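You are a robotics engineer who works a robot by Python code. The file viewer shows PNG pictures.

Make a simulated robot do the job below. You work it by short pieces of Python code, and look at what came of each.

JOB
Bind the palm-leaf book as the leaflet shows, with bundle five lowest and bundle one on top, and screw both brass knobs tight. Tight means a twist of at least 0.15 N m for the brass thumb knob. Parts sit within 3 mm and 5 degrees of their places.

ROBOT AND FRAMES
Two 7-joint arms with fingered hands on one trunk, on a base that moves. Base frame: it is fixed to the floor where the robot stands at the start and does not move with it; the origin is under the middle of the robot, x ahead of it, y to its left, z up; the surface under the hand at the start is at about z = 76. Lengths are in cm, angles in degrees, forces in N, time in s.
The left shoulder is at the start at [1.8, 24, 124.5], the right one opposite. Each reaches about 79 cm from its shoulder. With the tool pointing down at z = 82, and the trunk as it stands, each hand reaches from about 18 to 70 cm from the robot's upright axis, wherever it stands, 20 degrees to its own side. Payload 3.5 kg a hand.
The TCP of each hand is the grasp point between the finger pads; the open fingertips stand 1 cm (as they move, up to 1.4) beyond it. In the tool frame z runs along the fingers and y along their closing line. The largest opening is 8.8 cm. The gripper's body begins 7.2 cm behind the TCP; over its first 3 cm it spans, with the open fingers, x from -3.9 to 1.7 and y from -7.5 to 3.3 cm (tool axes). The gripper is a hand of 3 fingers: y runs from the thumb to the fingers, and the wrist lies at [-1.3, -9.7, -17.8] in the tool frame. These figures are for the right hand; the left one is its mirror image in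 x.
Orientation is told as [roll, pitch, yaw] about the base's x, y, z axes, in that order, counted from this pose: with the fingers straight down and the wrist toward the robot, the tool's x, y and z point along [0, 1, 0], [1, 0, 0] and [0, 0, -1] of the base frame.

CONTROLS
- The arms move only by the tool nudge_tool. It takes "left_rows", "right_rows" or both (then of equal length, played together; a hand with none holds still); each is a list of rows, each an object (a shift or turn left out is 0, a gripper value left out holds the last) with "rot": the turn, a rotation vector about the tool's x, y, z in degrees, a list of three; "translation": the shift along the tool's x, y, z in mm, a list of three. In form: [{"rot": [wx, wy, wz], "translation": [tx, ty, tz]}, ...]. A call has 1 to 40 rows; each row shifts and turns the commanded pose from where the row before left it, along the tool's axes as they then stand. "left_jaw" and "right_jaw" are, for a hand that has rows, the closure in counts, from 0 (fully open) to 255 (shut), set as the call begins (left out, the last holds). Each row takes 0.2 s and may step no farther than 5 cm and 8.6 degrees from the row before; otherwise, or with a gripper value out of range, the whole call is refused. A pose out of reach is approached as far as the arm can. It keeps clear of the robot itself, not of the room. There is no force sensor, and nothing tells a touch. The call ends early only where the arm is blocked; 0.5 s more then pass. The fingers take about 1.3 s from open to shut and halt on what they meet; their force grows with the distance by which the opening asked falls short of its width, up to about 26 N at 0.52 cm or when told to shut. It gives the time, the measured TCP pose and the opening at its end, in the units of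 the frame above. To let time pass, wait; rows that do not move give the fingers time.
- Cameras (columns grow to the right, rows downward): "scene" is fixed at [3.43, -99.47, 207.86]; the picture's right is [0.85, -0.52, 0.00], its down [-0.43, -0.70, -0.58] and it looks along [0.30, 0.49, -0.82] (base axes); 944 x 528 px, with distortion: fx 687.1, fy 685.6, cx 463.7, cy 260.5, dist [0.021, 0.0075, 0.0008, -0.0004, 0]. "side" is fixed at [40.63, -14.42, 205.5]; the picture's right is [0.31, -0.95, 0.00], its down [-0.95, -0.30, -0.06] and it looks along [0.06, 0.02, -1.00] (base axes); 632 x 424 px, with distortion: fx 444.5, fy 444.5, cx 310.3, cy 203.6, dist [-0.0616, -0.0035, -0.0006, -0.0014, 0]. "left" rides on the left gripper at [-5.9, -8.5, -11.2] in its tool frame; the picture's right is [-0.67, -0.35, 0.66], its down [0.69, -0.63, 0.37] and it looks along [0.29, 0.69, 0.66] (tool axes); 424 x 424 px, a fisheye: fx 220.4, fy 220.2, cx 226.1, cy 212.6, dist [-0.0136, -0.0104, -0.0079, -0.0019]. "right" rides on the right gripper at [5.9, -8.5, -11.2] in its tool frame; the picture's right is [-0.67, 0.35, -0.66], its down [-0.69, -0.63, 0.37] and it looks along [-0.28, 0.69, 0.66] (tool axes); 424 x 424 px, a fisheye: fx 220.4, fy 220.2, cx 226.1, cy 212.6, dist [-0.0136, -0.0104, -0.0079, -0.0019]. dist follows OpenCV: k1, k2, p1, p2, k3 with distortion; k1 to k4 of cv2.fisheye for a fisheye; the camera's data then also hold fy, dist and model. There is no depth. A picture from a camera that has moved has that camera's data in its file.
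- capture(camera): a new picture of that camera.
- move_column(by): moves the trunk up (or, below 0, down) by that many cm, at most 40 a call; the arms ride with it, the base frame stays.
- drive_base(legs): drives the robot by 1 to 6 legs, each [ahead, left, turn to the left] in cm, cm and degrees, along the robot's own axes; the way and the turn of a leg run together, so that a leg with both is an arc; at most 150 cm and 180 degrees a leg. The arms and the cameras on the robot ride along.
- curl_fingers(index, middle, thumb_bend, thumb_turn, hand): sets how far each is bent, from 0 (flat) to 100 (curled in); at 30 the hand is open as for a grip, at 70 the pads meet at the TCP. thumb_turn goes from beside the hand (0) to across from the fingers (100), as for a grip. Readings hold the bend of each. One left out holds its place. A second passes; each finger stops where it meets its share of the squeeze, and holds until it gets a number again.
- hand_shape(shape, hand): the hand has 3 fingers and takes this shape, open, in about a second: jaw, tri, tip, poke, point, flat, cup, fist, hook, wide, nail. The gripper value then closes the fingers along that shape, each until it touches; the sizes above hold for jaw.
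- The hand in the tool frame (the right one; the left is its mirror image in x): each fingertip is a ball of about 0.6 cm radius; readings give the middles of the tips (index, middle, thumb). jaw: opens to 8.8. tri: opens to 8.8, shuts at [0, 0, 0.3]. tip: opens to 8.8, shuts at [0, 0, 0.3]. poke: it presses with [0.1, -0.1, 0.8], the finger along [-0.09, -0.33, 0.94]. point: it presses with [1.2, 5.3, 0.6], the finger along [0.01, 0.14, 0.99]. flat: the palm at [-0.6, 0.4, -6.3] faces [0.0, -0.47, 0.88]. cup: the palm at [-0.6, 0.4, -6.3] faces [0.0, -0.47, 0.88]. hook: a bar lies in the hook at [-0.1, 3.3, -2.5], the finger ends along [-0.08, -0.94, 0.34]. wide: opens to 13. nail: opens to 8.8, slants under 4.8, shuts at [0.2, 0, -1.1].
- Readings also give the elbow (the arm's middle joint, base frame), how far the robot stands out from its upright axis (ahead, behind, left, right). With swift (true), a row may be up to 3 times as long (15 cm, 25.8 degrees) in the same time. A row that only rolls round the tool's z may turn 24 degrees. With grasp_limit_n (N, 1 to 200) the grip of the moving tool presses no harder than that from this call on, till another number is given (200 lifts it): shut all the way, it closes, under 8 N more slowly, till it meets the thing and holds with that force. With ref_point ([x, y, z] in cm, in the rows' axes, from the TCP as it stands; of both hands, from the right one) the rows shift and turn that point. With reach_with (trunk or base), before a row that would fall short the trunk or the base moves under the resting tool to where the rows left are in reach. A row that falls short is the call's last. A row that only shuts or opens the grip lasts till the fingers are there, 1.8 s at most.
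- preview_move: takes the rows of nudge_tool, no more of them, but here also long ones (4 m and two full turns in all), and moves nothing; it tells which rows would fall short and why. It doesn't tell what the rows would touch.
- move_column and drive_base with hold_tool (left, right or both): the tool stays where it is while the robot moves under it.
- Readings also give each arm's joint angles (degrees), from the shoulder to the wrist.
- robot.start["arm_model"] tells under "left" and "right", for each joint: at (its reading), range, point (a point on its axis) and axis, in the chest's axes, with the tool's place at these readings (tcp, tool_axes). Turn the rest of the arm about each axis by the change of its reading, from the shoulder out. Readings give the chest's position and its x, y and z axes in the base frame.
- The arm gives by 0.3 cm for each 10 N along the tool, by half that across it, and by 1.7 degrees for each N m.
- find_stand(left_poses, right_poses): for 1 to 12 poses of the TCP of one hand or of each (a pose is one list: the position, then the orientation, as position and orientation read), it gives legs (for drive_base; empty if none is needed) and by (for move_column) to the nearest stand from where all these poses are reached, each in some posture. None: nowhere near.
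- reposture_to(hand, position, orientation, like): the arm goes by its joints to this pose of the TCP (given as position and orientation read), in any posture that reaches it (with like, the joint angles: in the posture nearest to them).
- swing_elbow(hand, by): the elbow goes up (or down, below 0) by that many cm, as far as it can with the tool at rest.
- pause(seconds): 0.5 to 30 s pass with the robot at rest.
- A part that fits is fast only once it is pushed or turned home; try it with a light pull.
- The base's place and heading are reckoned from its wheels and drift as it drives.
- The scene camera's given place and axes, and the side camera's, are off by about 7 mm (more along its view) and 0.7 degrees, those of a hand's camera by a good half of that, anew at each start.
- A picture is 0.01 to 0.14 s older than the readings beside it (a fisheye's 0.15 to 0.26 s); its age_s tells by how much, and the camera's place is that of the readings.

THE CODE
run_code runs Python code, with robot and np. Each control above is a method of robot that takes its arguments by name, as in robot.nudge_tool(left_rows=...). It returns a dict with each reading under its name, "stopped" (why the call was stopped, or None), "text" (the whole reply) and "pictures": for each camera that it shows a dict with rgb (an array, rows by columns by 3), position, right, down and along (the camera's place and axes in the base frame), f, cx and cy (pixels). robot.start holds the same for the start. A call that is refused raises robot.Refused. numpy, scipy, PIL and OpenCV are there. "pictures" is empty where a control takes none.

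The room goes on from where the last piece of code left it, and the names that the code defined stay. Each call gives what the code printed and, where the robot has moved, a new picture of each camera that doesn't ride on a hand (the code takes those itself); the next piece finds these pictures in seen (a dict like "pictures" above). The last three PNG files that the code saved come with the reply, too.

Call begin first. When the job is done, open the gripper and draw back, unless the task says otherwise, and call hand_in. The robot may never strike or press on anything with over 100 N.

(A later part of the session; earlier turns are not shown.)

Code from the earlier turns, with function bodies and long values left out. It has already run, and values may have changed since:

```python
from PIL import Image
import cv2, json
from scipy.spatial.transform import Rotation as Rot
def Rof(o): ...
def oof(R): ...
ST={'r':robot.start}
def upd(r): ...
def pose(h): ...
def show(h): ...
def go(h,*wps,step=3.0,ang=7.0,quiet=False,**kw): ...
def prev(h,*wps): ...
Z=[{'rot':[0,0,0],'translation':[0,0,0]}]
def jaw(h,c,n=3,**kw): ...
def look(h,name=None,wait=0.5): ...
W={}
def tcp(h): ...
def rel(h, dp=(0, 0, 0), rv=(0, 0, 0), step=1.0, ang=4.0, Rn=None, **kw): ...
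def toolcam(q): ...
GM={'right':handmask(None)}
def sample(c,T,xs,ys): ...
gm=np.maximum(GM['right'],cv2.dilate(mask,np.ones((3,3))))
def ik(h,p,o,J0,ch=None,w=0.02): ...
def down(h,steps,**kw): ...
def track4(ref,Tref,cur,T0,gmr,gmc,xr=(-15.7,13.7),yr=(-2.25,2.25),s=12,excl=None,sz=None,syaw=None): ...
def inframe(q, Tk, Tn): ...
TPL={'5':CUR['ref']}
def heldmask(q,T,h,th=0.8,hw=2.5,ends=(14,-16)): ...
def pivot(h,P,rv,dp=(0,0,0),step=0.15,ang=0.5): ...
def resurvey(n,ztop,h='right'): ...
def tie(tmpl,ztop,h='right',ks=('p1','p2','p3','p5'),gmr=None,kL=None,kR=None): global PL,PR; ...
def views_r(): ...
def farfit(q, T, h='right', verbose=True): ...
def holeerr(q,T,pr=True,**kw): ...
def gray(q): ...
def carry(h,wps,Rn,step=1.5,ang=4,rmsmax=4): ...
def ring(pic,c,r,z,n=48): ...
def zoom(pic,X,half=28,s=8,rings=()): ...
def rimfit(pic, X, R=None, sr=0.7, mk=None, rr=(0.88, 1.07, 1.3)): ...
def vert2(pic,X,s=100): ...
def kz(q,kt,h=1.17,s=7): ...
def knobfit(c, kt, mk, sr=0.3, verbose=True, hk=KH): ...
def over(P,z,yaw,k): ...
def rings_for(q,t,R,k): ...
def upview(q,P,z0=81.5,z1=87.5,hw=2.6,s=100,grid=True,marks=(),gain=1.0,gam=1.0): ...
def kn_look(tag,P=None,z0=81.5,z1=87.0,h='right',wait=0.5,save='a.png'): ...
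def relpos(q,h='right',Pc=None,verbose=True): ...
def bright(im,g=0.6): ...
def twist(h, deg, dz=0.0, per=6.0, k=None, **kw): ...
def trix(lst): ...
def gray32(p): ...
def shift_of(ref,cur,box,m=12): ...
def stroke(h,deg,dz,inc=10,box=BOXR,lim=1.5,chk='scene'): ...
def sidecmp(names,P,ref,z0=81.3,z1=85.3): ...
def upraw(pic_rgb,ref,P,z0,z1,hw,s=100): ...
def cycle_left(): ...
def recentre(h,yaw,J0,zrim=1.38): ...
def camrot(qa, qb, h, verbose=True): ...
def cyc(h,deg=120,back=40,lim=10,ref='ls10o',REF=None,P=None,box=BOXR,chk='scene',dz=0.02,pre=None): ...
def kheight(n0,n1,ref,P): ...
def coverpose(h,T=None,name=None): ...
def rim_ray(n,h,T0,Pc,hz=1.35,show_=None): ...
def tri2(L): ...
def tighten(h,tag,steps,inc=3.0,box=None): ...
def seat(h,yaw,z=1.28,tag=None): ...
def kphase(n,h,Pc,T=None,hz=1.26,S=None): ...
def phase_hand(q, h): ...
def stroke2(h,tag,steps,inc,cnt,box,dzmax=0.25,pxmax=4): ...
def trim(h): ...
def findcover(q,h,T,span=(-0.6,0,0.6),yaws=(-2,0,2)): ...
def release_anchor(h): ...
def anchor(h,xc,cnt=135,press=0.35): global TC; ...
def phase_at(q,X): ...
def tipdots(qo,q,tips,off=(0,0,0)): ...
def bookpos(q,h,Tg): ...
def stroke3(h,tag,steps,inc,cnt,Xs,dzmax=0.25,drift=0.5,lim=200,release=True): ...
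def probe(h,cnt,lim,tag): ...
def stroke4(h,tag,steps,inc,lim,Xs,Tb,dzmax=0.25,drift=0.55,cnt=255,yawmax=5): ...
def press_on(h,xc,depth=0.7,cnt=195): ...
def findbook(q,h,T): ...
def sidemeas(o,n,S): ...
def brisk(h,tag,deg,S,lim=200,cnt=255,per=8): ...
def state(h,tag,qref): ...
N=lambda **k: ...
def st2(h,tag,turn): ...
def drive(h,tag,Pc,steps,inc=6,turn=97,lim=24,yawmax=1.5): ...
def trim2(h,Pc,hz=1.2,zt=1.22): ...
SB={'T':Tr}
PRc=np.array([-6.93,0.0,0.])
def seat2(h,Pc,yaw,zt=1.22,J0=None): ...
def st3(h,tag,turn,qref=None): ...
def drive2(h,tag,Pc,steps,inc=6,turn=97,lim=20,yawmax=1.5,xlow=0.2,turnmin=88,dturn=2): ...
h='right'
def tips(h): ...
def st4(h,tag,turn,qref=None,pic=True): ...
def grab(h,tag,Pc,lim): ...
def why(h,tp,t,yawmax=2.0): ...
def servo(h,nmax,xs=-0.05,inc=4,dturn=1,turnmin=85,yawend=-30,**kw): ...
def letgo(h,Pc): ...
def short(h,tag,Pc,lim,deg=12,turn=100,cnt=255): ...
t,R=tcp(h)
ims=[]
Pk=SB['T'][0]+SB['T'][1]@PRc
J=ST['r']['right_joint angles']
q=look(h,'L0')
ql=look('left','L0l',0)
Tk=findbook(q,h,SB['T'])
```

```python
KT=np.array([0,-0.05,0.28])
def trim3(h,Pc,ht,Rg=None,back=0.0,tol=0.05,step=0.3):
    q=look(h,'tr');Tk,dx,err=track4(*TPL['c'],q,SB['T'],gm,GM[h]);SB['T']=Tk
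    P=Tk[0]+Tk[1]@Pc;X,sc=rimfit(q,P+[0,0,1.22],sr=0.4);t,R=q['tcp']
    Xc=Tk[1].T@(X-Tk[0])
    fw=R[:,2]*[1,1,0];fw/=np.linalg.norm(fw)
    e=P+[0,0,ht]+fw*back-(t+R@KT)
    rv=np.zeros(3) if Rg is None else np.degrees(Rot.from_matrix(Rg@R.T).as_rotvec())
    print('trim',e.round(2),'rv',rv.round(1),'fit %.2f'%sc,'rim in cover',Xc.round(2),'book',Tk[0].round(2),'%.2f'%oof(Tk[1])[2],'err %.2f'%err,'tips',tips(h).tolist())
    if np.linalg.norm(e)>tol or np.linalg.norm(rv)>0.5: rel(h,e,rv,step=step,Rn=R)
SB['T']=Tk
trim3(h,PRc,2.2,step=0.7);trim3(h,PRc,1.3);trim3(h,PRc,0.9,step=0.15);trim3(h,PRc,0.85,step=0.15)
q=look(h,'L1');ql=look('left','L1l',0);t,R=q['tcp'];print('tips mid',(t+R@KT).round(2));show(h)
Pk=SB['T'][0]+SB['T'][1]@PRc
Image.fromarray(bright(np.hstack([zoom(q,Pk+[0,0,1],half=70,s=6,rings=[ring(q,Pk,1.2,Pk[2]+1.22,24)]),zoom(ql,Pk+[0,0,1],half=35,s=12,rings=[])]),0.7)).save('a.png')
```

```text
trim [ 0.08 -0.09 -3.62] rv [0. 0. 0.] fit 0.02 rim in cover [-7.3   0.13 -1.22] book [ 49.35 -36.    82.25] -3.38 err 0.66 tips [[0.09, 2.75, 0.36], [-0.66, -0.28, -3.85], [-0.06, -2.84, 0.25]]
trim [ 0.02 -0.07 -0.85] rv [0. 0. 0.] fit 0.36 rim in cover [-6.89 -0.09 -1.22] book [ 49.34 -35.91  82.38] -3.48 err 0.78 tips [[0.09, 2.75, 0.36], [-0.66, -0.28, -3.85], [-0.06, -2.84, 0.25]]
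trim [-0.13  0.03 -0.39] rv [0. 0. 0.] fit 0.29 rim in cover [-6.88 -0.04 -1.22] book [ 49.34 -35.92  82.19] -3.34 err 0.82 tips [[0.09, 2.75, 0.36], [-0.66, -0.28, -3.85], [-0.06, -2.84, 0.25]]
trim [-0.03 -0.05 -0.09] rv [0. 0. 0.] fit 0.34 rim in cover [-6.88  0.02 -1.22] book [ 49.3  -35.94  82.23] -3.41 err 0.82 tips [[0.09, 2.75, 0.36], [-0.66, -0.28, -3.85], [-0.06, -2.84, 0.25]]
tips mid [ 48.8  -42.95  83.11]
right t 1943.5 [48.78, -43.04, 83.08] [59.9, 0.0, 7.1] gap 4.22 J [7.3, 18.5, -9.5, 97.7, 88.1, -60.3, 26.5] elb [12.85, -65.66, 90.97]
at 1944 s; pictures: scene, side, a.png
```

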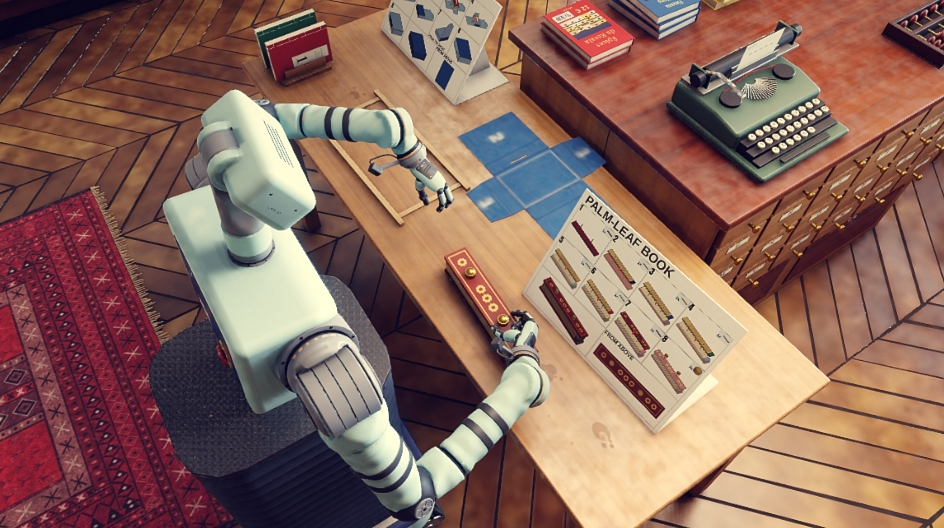

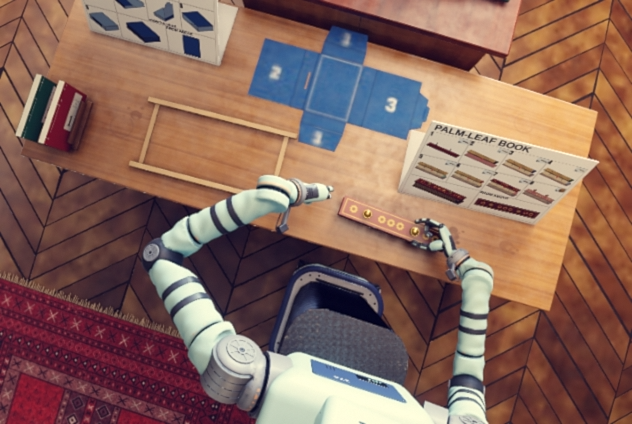

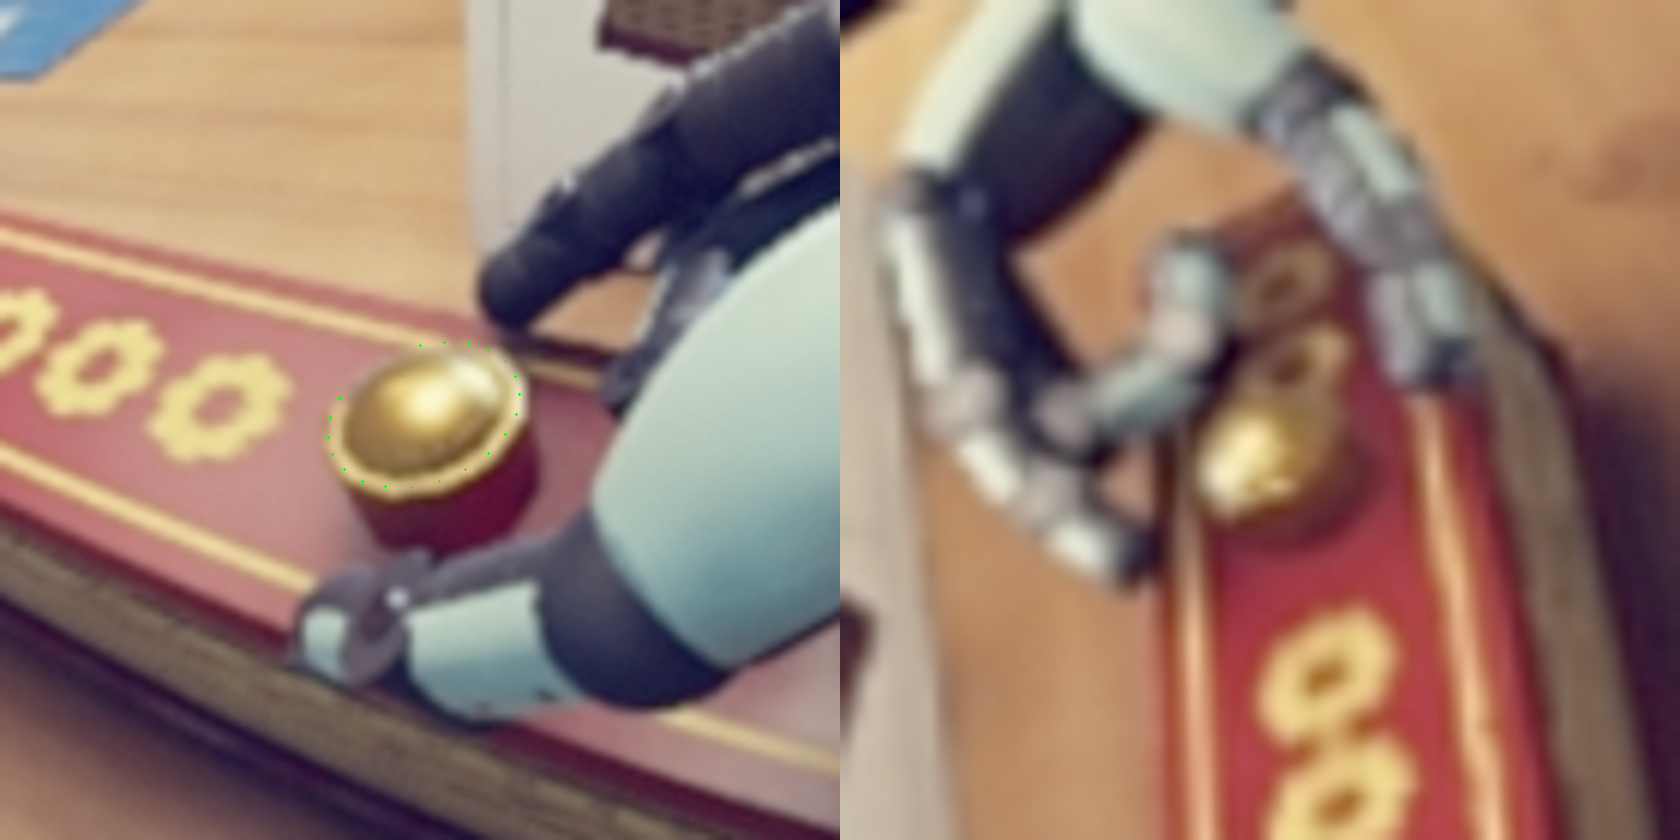

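```python
def vtwist(h,deg,per=4.0,**kw):
    R=pose(h)[1];ax=R.T@np.array([0,0,-1.0]);n=int(np.ceil(abs(deg)/per))
    rws=[{'rot':[float(v) for v in ax*deg/n],'translation':[0,0,0]}]*n
    return upd(robot.nudge_tool(**{h+'_rows':rws},ref_point=[float(v) for v in KT],**kw))
def snap(h,n,log):
    r=ST['r'];look(h,n,0);log.append((n,r['time_s'],tips(h),r[h+'_bend']));tp=log[-1][2]
    return tp,tp[0,1]-tp[2,1]
def report(h,log,Pc,qref):
    for n,ts,tp,b in log:
        q=W[n];Tk,dx,err=track4(*TPL['c'],q,SB['T'],gm,GM[h])
        if err>1.0: Tk=findbook(q,h,SB['T'])
        SB['T']=Tk;t,R=q['tcp'];k=R.T@(Tk[0]+Tk[1]@Pc+[0,0,0.85]-t)
        print('%-7s t %.1f'%(n,ts),'i',tp[0],'th',tp[2],'d %.2f'%(tp[0,1]-tp[2,1]),'yaw %.1f'%oof(R)[2],'knob in tool',k.round(2),'book',Tk[0].round(2),'%.2f'%oof(Tk[1])[2],'(%.2f)'%err)
def sstroke(h,tag,Pc,lim,deg,per=4.0,back=True):
    log=[];qs=look(h,tag+'_S');p0=kphase(tag+'_S',h,Pc,SB['T']);snap(h,tag+'_S',log)
    N(**{h+'_rows':Z*2,h+'_jaw':170},grasp_limit_n=7);N(**{h+'_rows':Z*3,h+'_jaw':212});tp,d=snap(h,tag+'_t',log)
    ok=2.7<d<3.7
    if ok and lim>7:
        N(**{h+'_rows':Z*3,h+'_jaw':255},grasp_limit_n=lim);tp,d=snap(h,tag+'_0',log);ok=2.5<d<3.6
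    if ok:
        vtwist(h,deg,per);tp,d=snap(h,tag+'_A',log)
    N(**{h+'_rows':Z*4,h+'_jaw':130});upd(robot.pause(seconds=0.5));snap(h,tag+'_B',log)
    report(h,log,Pc,qs)
    if ok:
        x=camrot(W[tag+'_A'],W[tag+'_B'],h)
        if back: vtwist(h,-deg,4);look(h,tag+'_E');p1=kphase(tag+'_E',h,Pc,SB['T']);print('==> hand',deg,'knob %.1f'%((p0-p1+6)%30-6))
    ns=[l[0] for l in log]+([tag+'_E'] if ok and back else [])
    ims=[zoom(toolcam(W[m]),KT,half=50,s=5,rings=[]) for m in ns]
    while len(ims)%3: ims.append(ims[0]*0)
    Image.fromarray(bright(np.vstack([np.hstack(ims[i:i+3]) for i in range(0,len(ims),3)]),0.75)).save('b.png')
    return ok
sstroke(h,'R30',PRc,15,12)
```

```text
R30_S   corner  12.6 deg (to the cover) amp 0.008  rms 0.010 fit 0.31  hand yaw 7
R30_S   t 1944.0 i [0.09 2.75 0.36] th [-0.06 -2.84  0.25] d 5.59 yaw 7.1 knob in tool [-0.04  0.04  0.37] book [ 49.27 -35.96  82.17] -3.31 (0.83)
R30_t   t 1946.6 i [0.06 1.55 0.24] th [-0.03 -1.57  0.21] d 3.12 yaw 7.2 knob in tool [-0.04  0.07  0.38] book [ 49.29 -35.95  82.17] -3.31 (0.80)
R30_0   t 1947.4 i [0.05 1.54 0.29] th [-0.02 -1.48  0.24] d 3.02 yaw 7.2 knob in tool [-0.01  0.03  0.29] book [ 49.25 -36.02  82.22] -3.29 (0.83)
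R30_A   t 1948.5 i [0.18 1.38 0.28] th [ 0.03 -1.37  0.2 ] d 2.75 yaw -5.0 knob in tool [0.1  0.02 0.53] book [ 49.39 -35.93  82.22] -3.96 (0.82)
R30_B   t 1950.9 i [0.07 2.74 0.29] th [ 0.02 -2.82  0.16] d 5.56 yaw -5.0 knob in tool [ 0.04 -0.    0.44] book [ 49.43 -35.94  82.21] -3.46 (0.83)
  hand moved: rot [ 0.05  0.11 -0.52] shift [0.07 0.14 0.01] n 360 med res 0.22
R30_E   corner  17.2 deg (to the cover) amp 0.010  rms 0.011 fit 0.32  hand yaw 7
==> hand 12 knob -4.7
at 1952 s; pictures: scene, side, b.png
```

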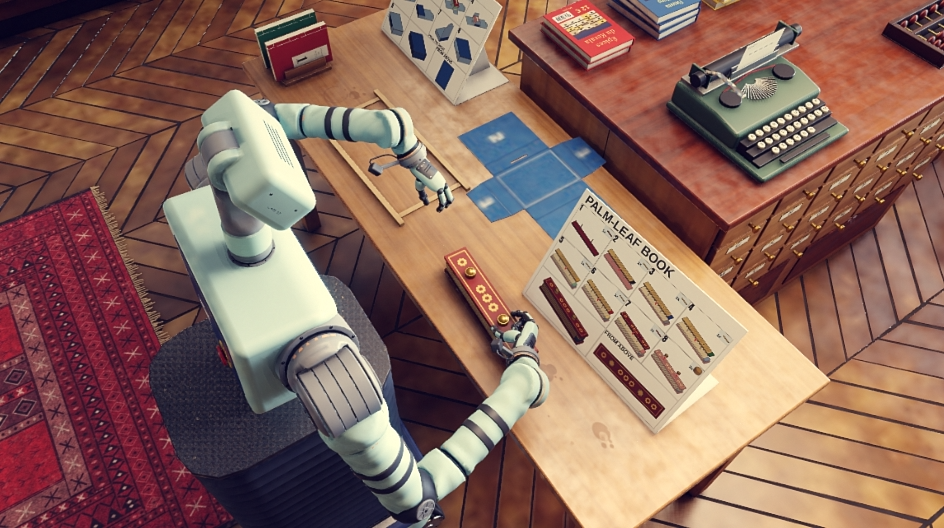

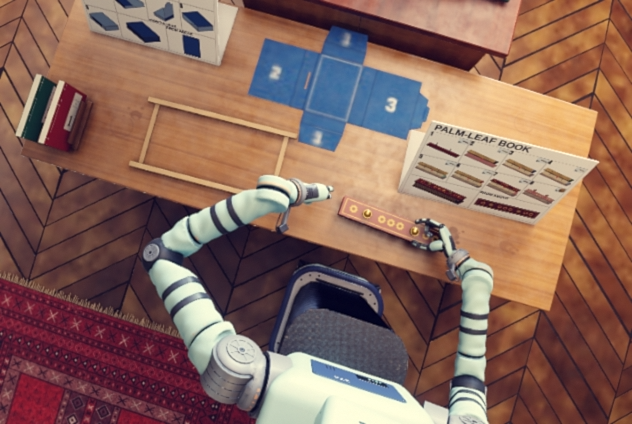

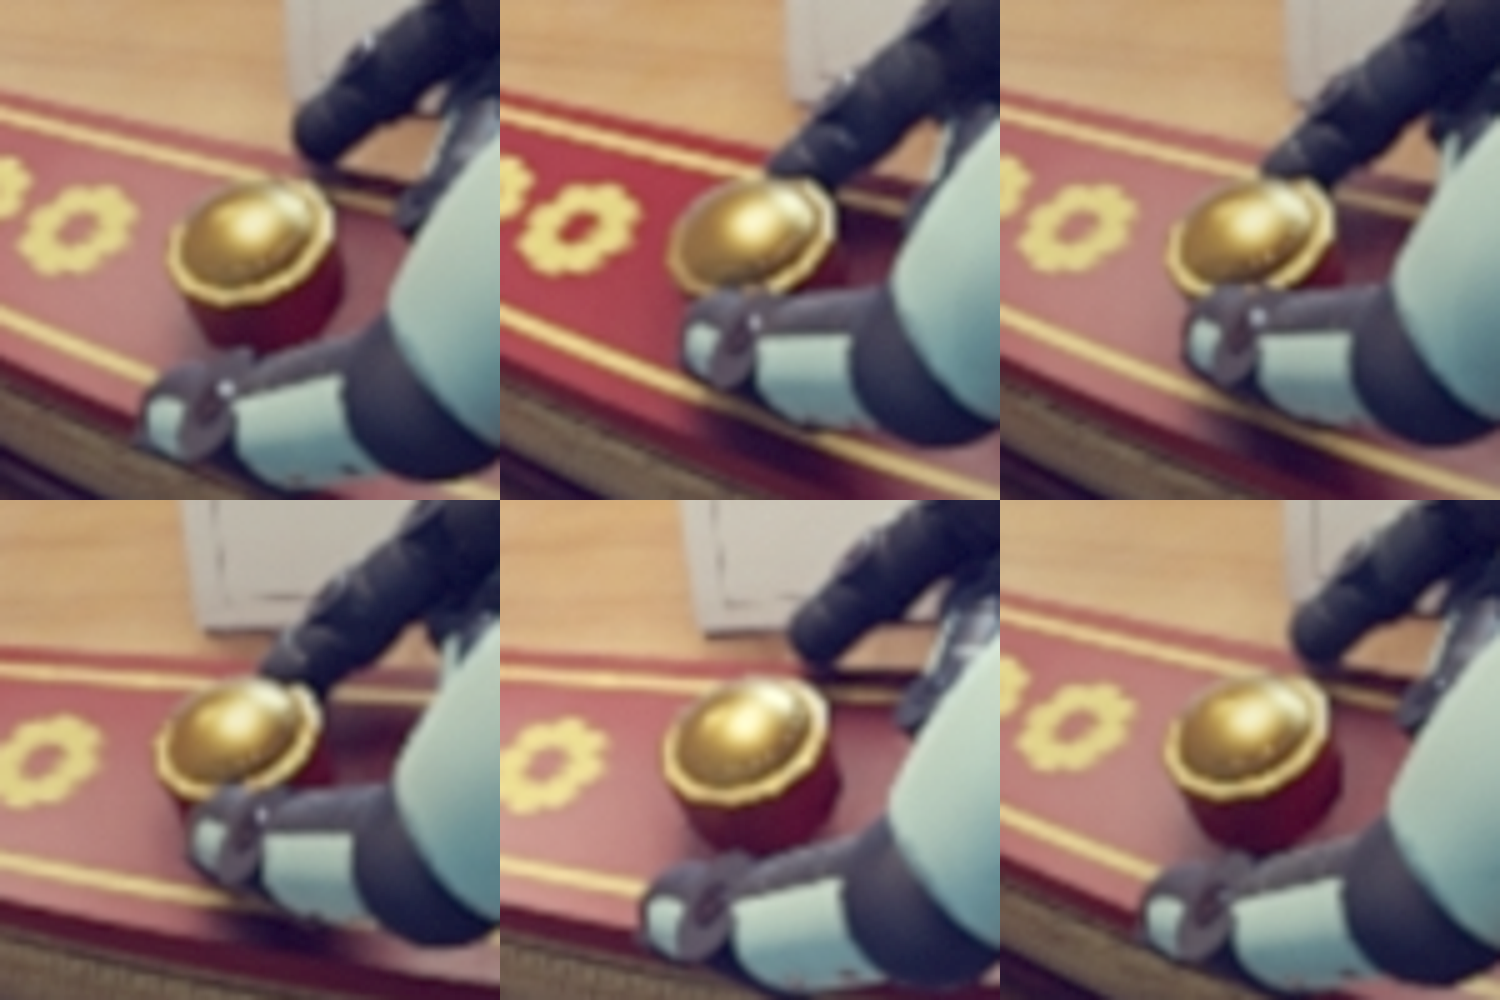

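```python
vtwist(h,-4)
trim3(h,PRc,0.85,back=0.1,step=0.15);trim3(h,PRc,0.85,back=0.1,step=0.15)
sstroke(h,'R31',PRc,22,20)
```

```text
trim [ 0.11  0.14 -0.  ] rv [0. 0. 0.] fit 0.28 rim in cover [-6.87 -0.   -1.22] book [ 49.4  -36.02  82.15] -3.33 err 0.83 tips [[0.07, 2.74, 0.29], [-0.76, -0.32, -4.03], [0.02, -2.82, 0.16]]
trim [-0.02  0.02 -0.  ] rv [0. 0. 0.] fit 0.35 rim in cover [-6.87  0.01 -1.22] book [ 49.41 -35.94  82.19] -3.45 err 0.82 tips [[0.07, 2.74, 0.29], [-0.76, -0.32, -4.03], [0.02, -2.82, 0.16]]
R31_S   corner  12.9 deg (to the cover) amp 0.012  rms 0.011 fit 0.39  hand yaw 11
R31_S   t 1955.1 i [0.07 2.74 0.29] th [ 0.02 -2.82  0.16] d 5.56 yaw 11.0 knob in tool [-0.02 -0.05  0.19] book [ 49.43 -35.95  82.22] -3.44 (0.83)
R31_t   t 1958.0 i [-0.08  1.51  0.27] th [ 0.02 -1.61  0.2 ] d 3.12 yaw 11.0 knob in tool [-0.01 -0.01  0.18] book [ 49.44 -35.96  82.22] -3.42 (0.82)
R31_0   t 1958.8 i [0.02 1.41 0.31] th [-0.01 -1.5   0.24] d 2.91 yaw 11.0 knob in tool [-0.    0.01  0.16] book [ 49.46 -35.95  82.26] -3.44 (0.84)
R31_A   t 1960.3 i [0.02 1.41 0.31] th [-0.11 -1.33  0.21] d 2.74 yaw -9.0 knob in tool [0.11 0.07 0.71] book [ 49.58 -35.64  82.1 ] -3.98 (0.80)
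R31_B   t 1962.7 i [0.04 2.69 0.32] th [ 0.03 -2.88  0.31] d 5.57 yaw -8.8 knob in tool [0.08 0.06 0.47] book [ 49.48 -35.65  82.19] -3.05 (0.82)
  hand moved: rot [ 0.06  0.2  -0.79] shift [0.03 0.23 0.01] n 358 med res 0.23
R31_E   corner  16.5 deg (to the cover) amp 0.008  rms 0.010 fit 0.27  hand yaw 11
==> hand 20 knob -3.7
at 1965 s; pictures: scene, side, b.png
```

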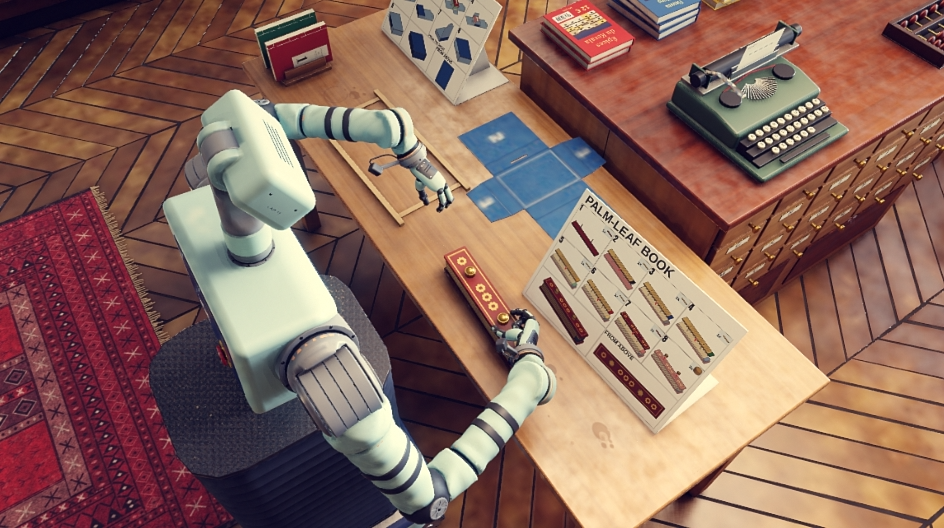

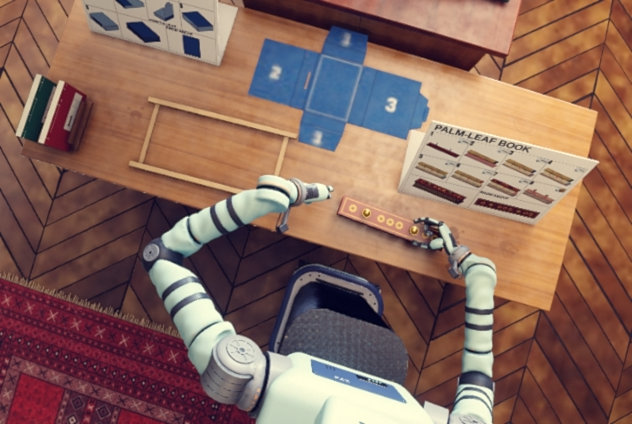

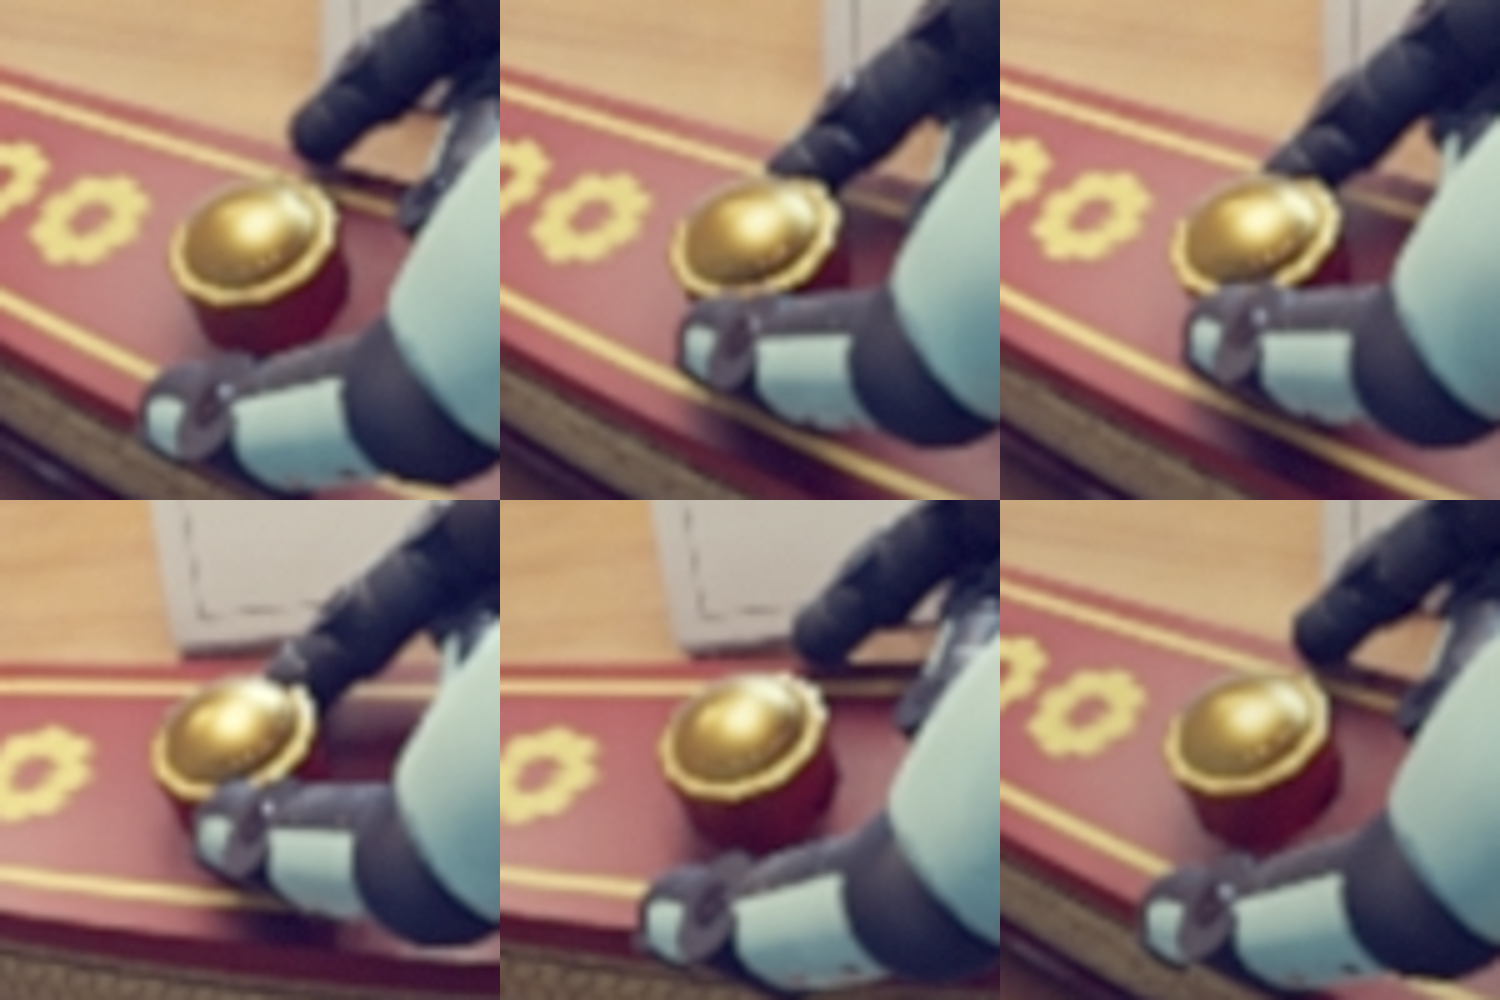

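```python
import time
def series(h,tag,Pc,lim,deg,per=4.0,grip=True,nser=4,back=True):
    log=[];qs=look(h,tag+'_S');snap(h,tag+'_S',log);ok=True
    if grip:
        N(**{h+'_rows':Z*2,h+'_jaw':170},grasp_limit_n=7);N(**{h+'_rows':Z*3,h+'_jaw':212});tp,d=snap(h,tag+'_t',log);ok=2.7<d<3.7
        if ok and lim>7:
            N(**{h+'_rows':Z*3,h+'_jaw':255},grasp_limit_n=lim);tp,d=snap(h,tag+'_0',log);ok=2.5<d<3.6
    ser=[]
    if ok:
        vtwist(h,deg,per);tp,d=snap(h,tag+'_A',log);ser.append(tag+'_A')
        for i in range(nser):
            if grip and d<2.5: break
            if i>=2: N(**{h+'_rows':Z})
            tp,d=snap(h,tag+'_A%d'%i,log);ser.append(tag+'_A%d'%i)
    N(**{h+'_rows':Z*4,h+'_jaw':130});upd(robot.pause(seconds=0.5));snap(h,tag+'_B',log)
    if grip: report(h,log,Pc,qs)
    for n in ser:
        x=camrot(W[tag+'_B'],W[n],h,verbose=False);raw=W[n]['raw']
        print(n,'t',raw.get('time_s'),'age',raw.get('age_s'),'hand vs released: rot',x[:3].round(2),'shift',x[3:].round(2))
    if ok and back: vtwist(h,-deg,4)
    if grip:
        ns=[l[0] for l in log]
        ims=[zoom(toolcam(W[m]),KT,half=40,s=5,rings=[]) for m in ns]
        while len(ims)%4: ims.append(ims[0]*0)
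        Image.fromarray(bright(np.vstack([np.hstack(ims[i:i+4]) for i in range(0,len(ims),4)]),0.75)).save('b.png')
print(list(W['R31_A']['raw'].keys()))
trim3(h,PRc,0.85,back=0.25,step=0.15);trim3(h,PRc,0.85,back=0.25,step=0.15)
series(h,'F0',PRc,22,16,grip=False)
trim3(h,PRc,0.85,back=0.25,step=0.15)
series(h,'R32',PRc,22,16)
```

```text
['position', 'right', 'down', 'along', 'f', 'cx', 'cy', 'fy', 'dist', 'model', 'age_s', 'rgb', 'tcp', 'read']
trim [ 0.17  0.44 -0.1 ] rv [0. 0. 0.] fit 0.28 rim in cover [-6.85  0.01 -1.22] book [ 49.48 -35.72  82.15] -3.05 err 0.83 tips [[0.04, 2.69, 0.32], [-0.66, -0.32, -3.98], [0.03, -2.88, 0.31]]
trim [-0.02 -0.06  0.08] rv [0. 0. 0.] fit 0.33 rim in cover [-6.86 -0.   -1.22] book [ 49.52 -35.68  82.19] -3.03 err 0.86 tips [[0.04, 2.69, 0.32], [-0.66, -0.32, -3.98], [0.03, -2.88, 0.31]]
F0_A t None age 0.235 hand vs released: rot [-0.02  0.03  0.18] shift [-0.01 -0.02 -0.  ]
F0_A0 t None age 0.235 hand vs released: rot [-0.01  0.04  0.18] shift [-0.01 -0.02  0.01]
F0_A1 t None age 0.235 hand vs released: rot [-0.02  0.03  0.18] shift [-0.01 -0.02  0.  ]
F0_A2 t None age 0.219 hand vs released: rot [ 0.    0.01 -0.05] shift [ 0.   -0.    0.01]
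F0_A3 t None age 0.22 hand vs released: rot [ 0.01 -0.01 -0.02] shift [ 0.01 -0.   -0.  ]
trim [ 0.04  0.05 -0.07] rv [0. 0. 0.] fit 0.30 rim in cover [-6.89 -0.04 -1.22] book [ 49.5  -35.7   82.06] -3.15 err 0.82 tips [[0.04, 2.69, 0.32], [-0.66, -0.32, -3.98], [0.03, -2.88, 0.31]]
R32_S   t 1973.3 i [0.04 2.69 0.32] th [ 0.03 -2.88  0.31] d 5.57 yaw 11.1 knob in tool [-0.09 -0.15  0.02] book [ 49.49 -35.77  82.22] -3.11 (0.82)
R32_t   t 1975.8 i [0.07 1.52 0.27] th [ 0.   -1.54  0.24] d 3.06 yaw 11.1 knob in tool [-0.08 -0.05 -0.03] book [ 49.55 -35.77  82.24] -3.09 (0.83)
R32_0   t 1976.8 i [0.1  1.43 0.28] th [-0.04 -1.48  0.21] d 2.91 yaw 11.1 knob in tool [-0.05 -0.03 -0.03] book [ 49.55 -35.76  82.27] -2.87 (0.82)
R32_A   t 1978.1 i [0.1  1.56 0.35] th [-0.12 -0.92  0.19] d 2.48 yaw -4.7 knob in tool [-0.03  0.24  0.29] book [ 49.64 -35.49  82.01] -2.79 (0.83)
R32_B   t 1980.3 i [-0.02  2.77  0.24] th [-0.05 -2.93  0.33] d 5.70 yaw -4.7 knob in tool [0.01 0.22 0.23] book [ 49.67 -35.48  82.04] -2.76 (0.84)
R32_A t None age 0.247 hand vs released: rot [-0.06 -0.02 -0.01] shift [-0.09 -0.06  0.02]
at 1981 s; pictures: scene, side, b.png
```

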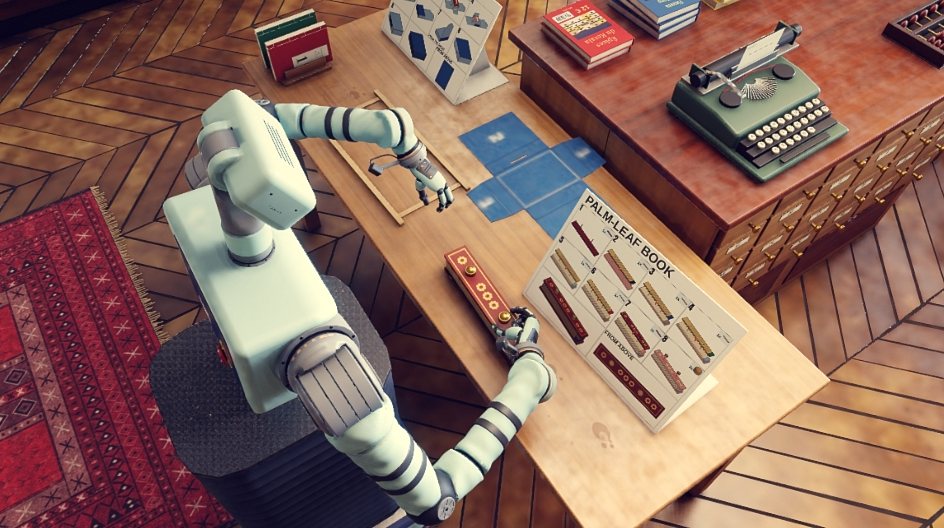

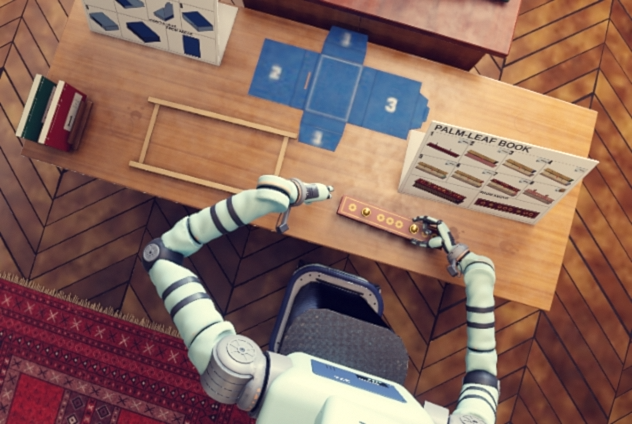

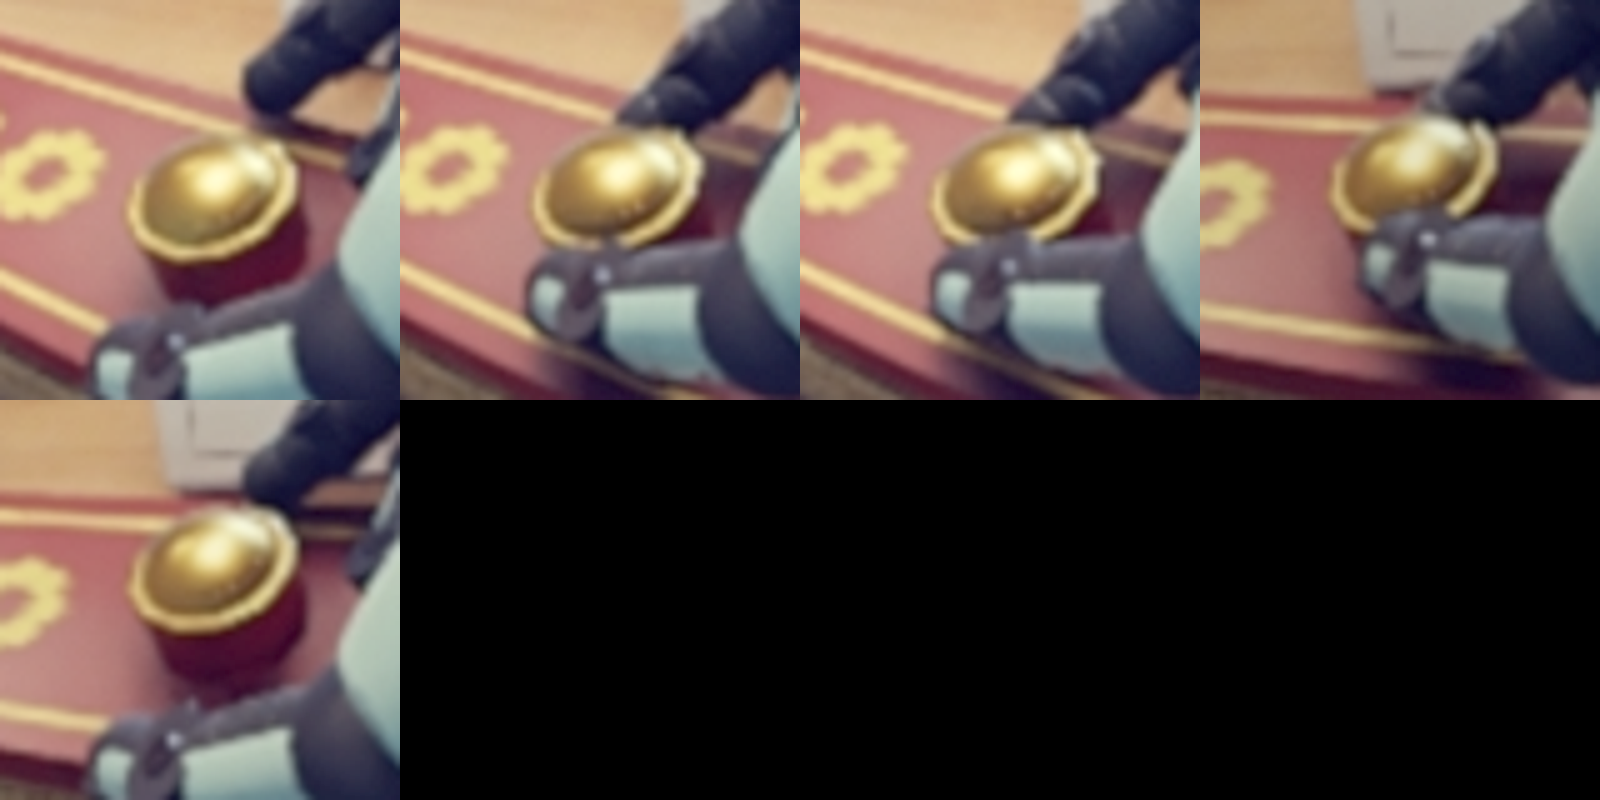

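```python
trim3(h,PRc,0.78,back=0.55,step=0.15);trim3(h,PRc,0.78,back=0.55,step=0.15)
KT0=KT.copy()
def vtwist(h,deg,per=4.0,back=0.0,tail=0,**kw):
    R=pose(h)[1];ax=R.T@np.array([0,0,-1.0]);n=int(np.ceil(abs(deg)/per))
    fw=R[:,2]*[1,1,0];fw/=np.linalg.norm(fw);k=KT-R.T@fw*SB.get('back',0)
    rws=[{'rot':[float(v) for v in ax*deg/n],'translation':[0,0,0]}]*n+Z*tail
    return upd(robot.nudge_tool(**{h+'_rows':rws},ref_point=[float(v) for v in k],**kw))
SB['back']=0.55
sstroke(h,'R33',PRc,26,17,per=8.5)
```

```text
trim [ 0.15  0.45 -0.04] rv [0. 0. 0.] fit 0.33 rim in cover [-6.85  0.08 -1.22] book [ 49.83 -35.47  82.21] -2.77 err 0.84 tips [[0.0, 2.71, 0.29], [-0.72, -0.36, -4.08], [-0.05, -2.93, 0.33]]
trim [0.07 0.05 0.05] rv [0. 0. 0.] fit 0.29 rim in cover [-6.89  0.07 -1.22] book [ 49.65 -35.48  82.18] -2.78 err 0.84 tips [[0.0, 2.71, 0.29], [-0.72, -0.36, -4.08], [-0.05, -2.93, 0.33]]
R33_S   corner  27.6 deg (to the cover) amp 0.016  rms 0.014 fit 0.32  hand yaw 11
R33_S   t 1984.4 i [0.   2.71 0.29] th [-0.05 -2.93  0.33] d 5.64 yaw 11.2 knob in tool [-0.2  -0.09 -0.26] book [ 49.76 -35.5   82.18] -2.78 (0.86)
R33_t   t 1987.9 i [-0.03  1.5   0.27] th [-0.03 -1.49  0.24] d 2.99 yaw 11.2 knob in tool [-0.22 -0.1  -0.32] book [ 49.81 -35.59  82.28] -2.84 (0.83)
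R33_0   t 1988.7 i [0.05 1.23 0.34] th [ 0.03 -1.38  0.22] d 2.61 yaw 11.6 knob in tool [-0.24 -0.06 -0.45] book [ 49.65 -35.49  82.34] -2.65 (0.82)
right book [ 50.21 -34.08  82.01] yaw -2.40 err 1.09
R33_A   t 1989.7 i [0.14 0.05 0.  ] th [ 0.66  0.05 -0.19] d 0.00 yaw -5.7 knob in tool [0.16 0.16 1.23] book [ 50.21 -34.08  82.01] -2.40 (1.10)
right book [ 50.3  -33.76  81.66] yaw -2.31 err 1.10
R33_B   t 1992.0 i [0.03 2.71 0.26] th [ 0.02 -2.85  0.25] d 5.56 yaw -6.0 knob in tool [0.4  0.34 2.  ] book [ 50.3  -33.76  81.66] -2.31 (1.09)
  hand moved: rot [-0.43 -0.13 -0.49] shift [-0.11 -0.47 -0.1 ] n 351 med res 0.18
R33_E   corner  28.0 deg (to the cover) amp 0.016  rms 0.019 fit -0.15  hand yaw 11
==> hand 17 knob -0.5
at 1994 s; pictures: scene, side, b.png
```

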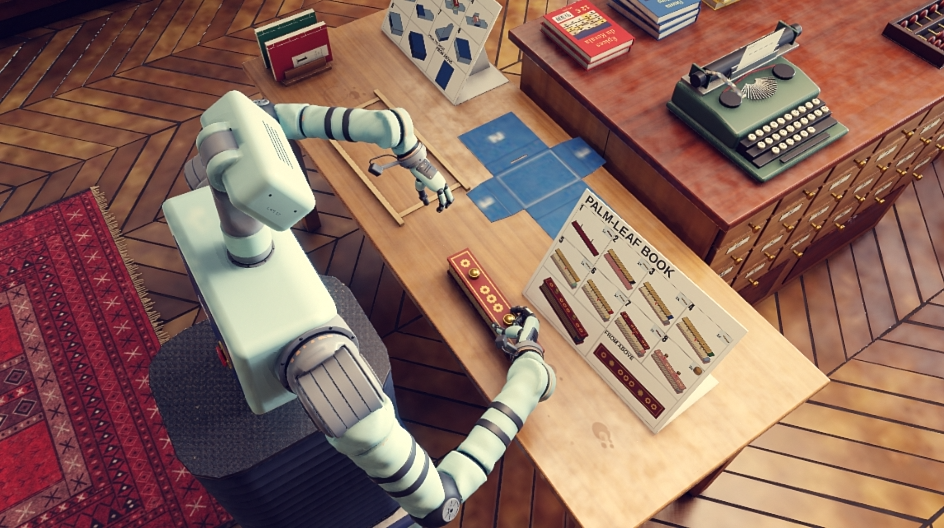

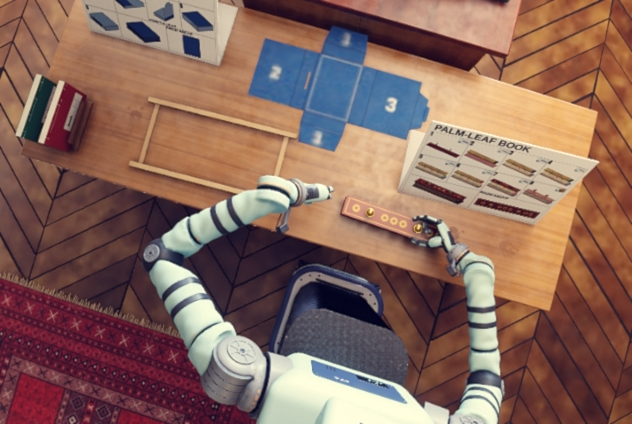

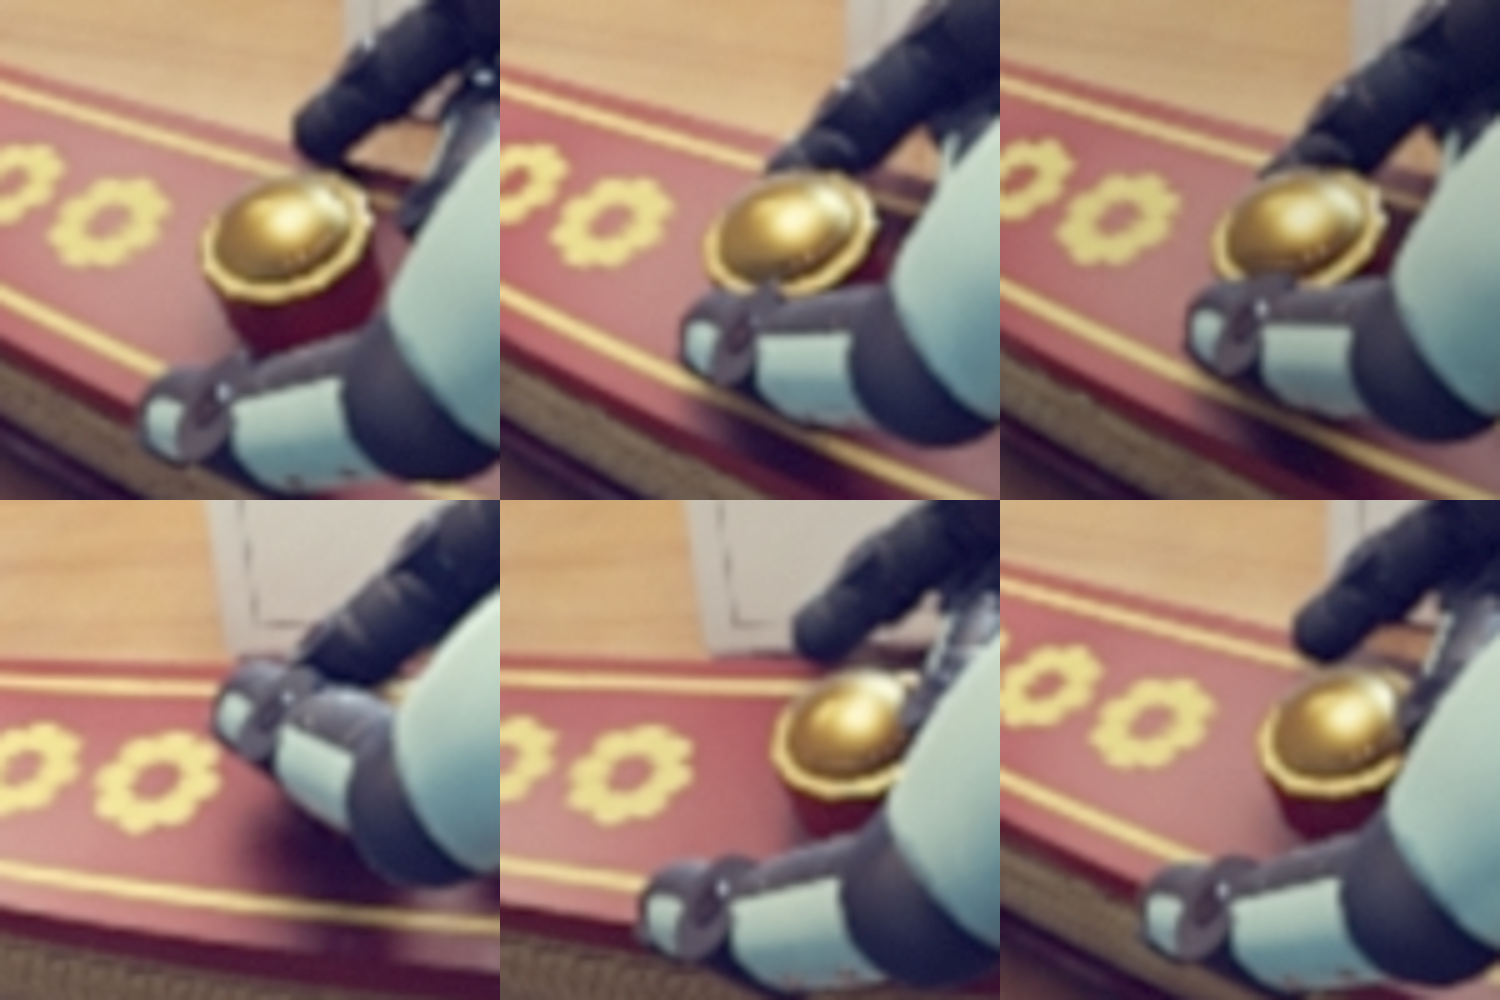

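```python
t,R=tcp(h);rel(h,(0,-0.6,2.5),step=0.5,Rn=R)
q=look(h,'R33_up');SB['T']=findbook(q,h,(np.array([49.6,-36.8,82.22]),Rof((0,0,-2.6))))
def ktop(n,Pc,T0,s=130,half=1.6):
    q=W[n];Tk,dx,err=track4(*TPL['c'],q,T0,gm,GM['right'])
    X,sc=rimfit(q,Tk[0]+Tk[1]@Pc+[0,0,1.22],sr=0.35)
    g=np.arange(-half,half,1/s);ys,xs=np.meshgrid(-g,-g)   # up = cover +y?  drawn as seen from above
    A,B=np.meshgrid(g,-g)
    mm=sample(q,(X,Tk[1]),A,B) if np.linalg.det(Tk[1][:2,:2])>0 else sample(q,(X,Tk[1]),-A,B)
    im=cv2.remap(np.asarray(q['rgb']),mm[...,0],mm[...,1],cv2.INTER_LANCZOS4).copy();c=im.shape[0]//2
    for a in range(0,360,30):
        u=np.array([np.cos(np.radians(a)),np.sin(np.radians(a))]);cv2.line(im,tuple((c+u*1.35*s).astype(int).tolist()),tuple((c+u*1.5*s).astype(int).tolist()),(0,255,0),1)
    cv2.putText(im,n,(4,16),cv2.FONT_HERSHEY_SIMPLEX,0.55,(255,255,255),1);return im
L=[('R30_S',(49.27,-35.96),-3.3),('R30_B',(49.43,-35.94),-3.46),('R30_E',(49.4,-35.94),-3.4),('R31_S',(49.43,-35.95),-3.44),('R31_B',(49.48,-35.65),-3.05),('R31_E',(49.48,-35.65),-3.05),('R32_S',(49.49,-35.77),-3.1),('R32_B',(49.67,-35.48),-2.76),('R33_S',(49.76,-35.5),-2.78),('R33_t',(49.8,-35.55),-2.8),('R33_B',tuple(SB['T'][0][:2]),oof(SB['T'][1])[2]),('R33_E',tuple(SB['T'][0][:2]),oof(SB['T'][1])[2])]
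ims=[ktop(n,PRc,(np.array([p[0],p[1],82.22]),Rof((0,0,y)))) for n,p,y in L]
Image.fromarray(np.vstack([np.hstack(ims[i:i+4]) for i in range(0,12,4)])).save('a.png')
```

```text
right book [ 49.97 -36.55  82.2 ] yaw -1.68 err 0.70
at 1996 s; pictures: scene, side, a.png
```

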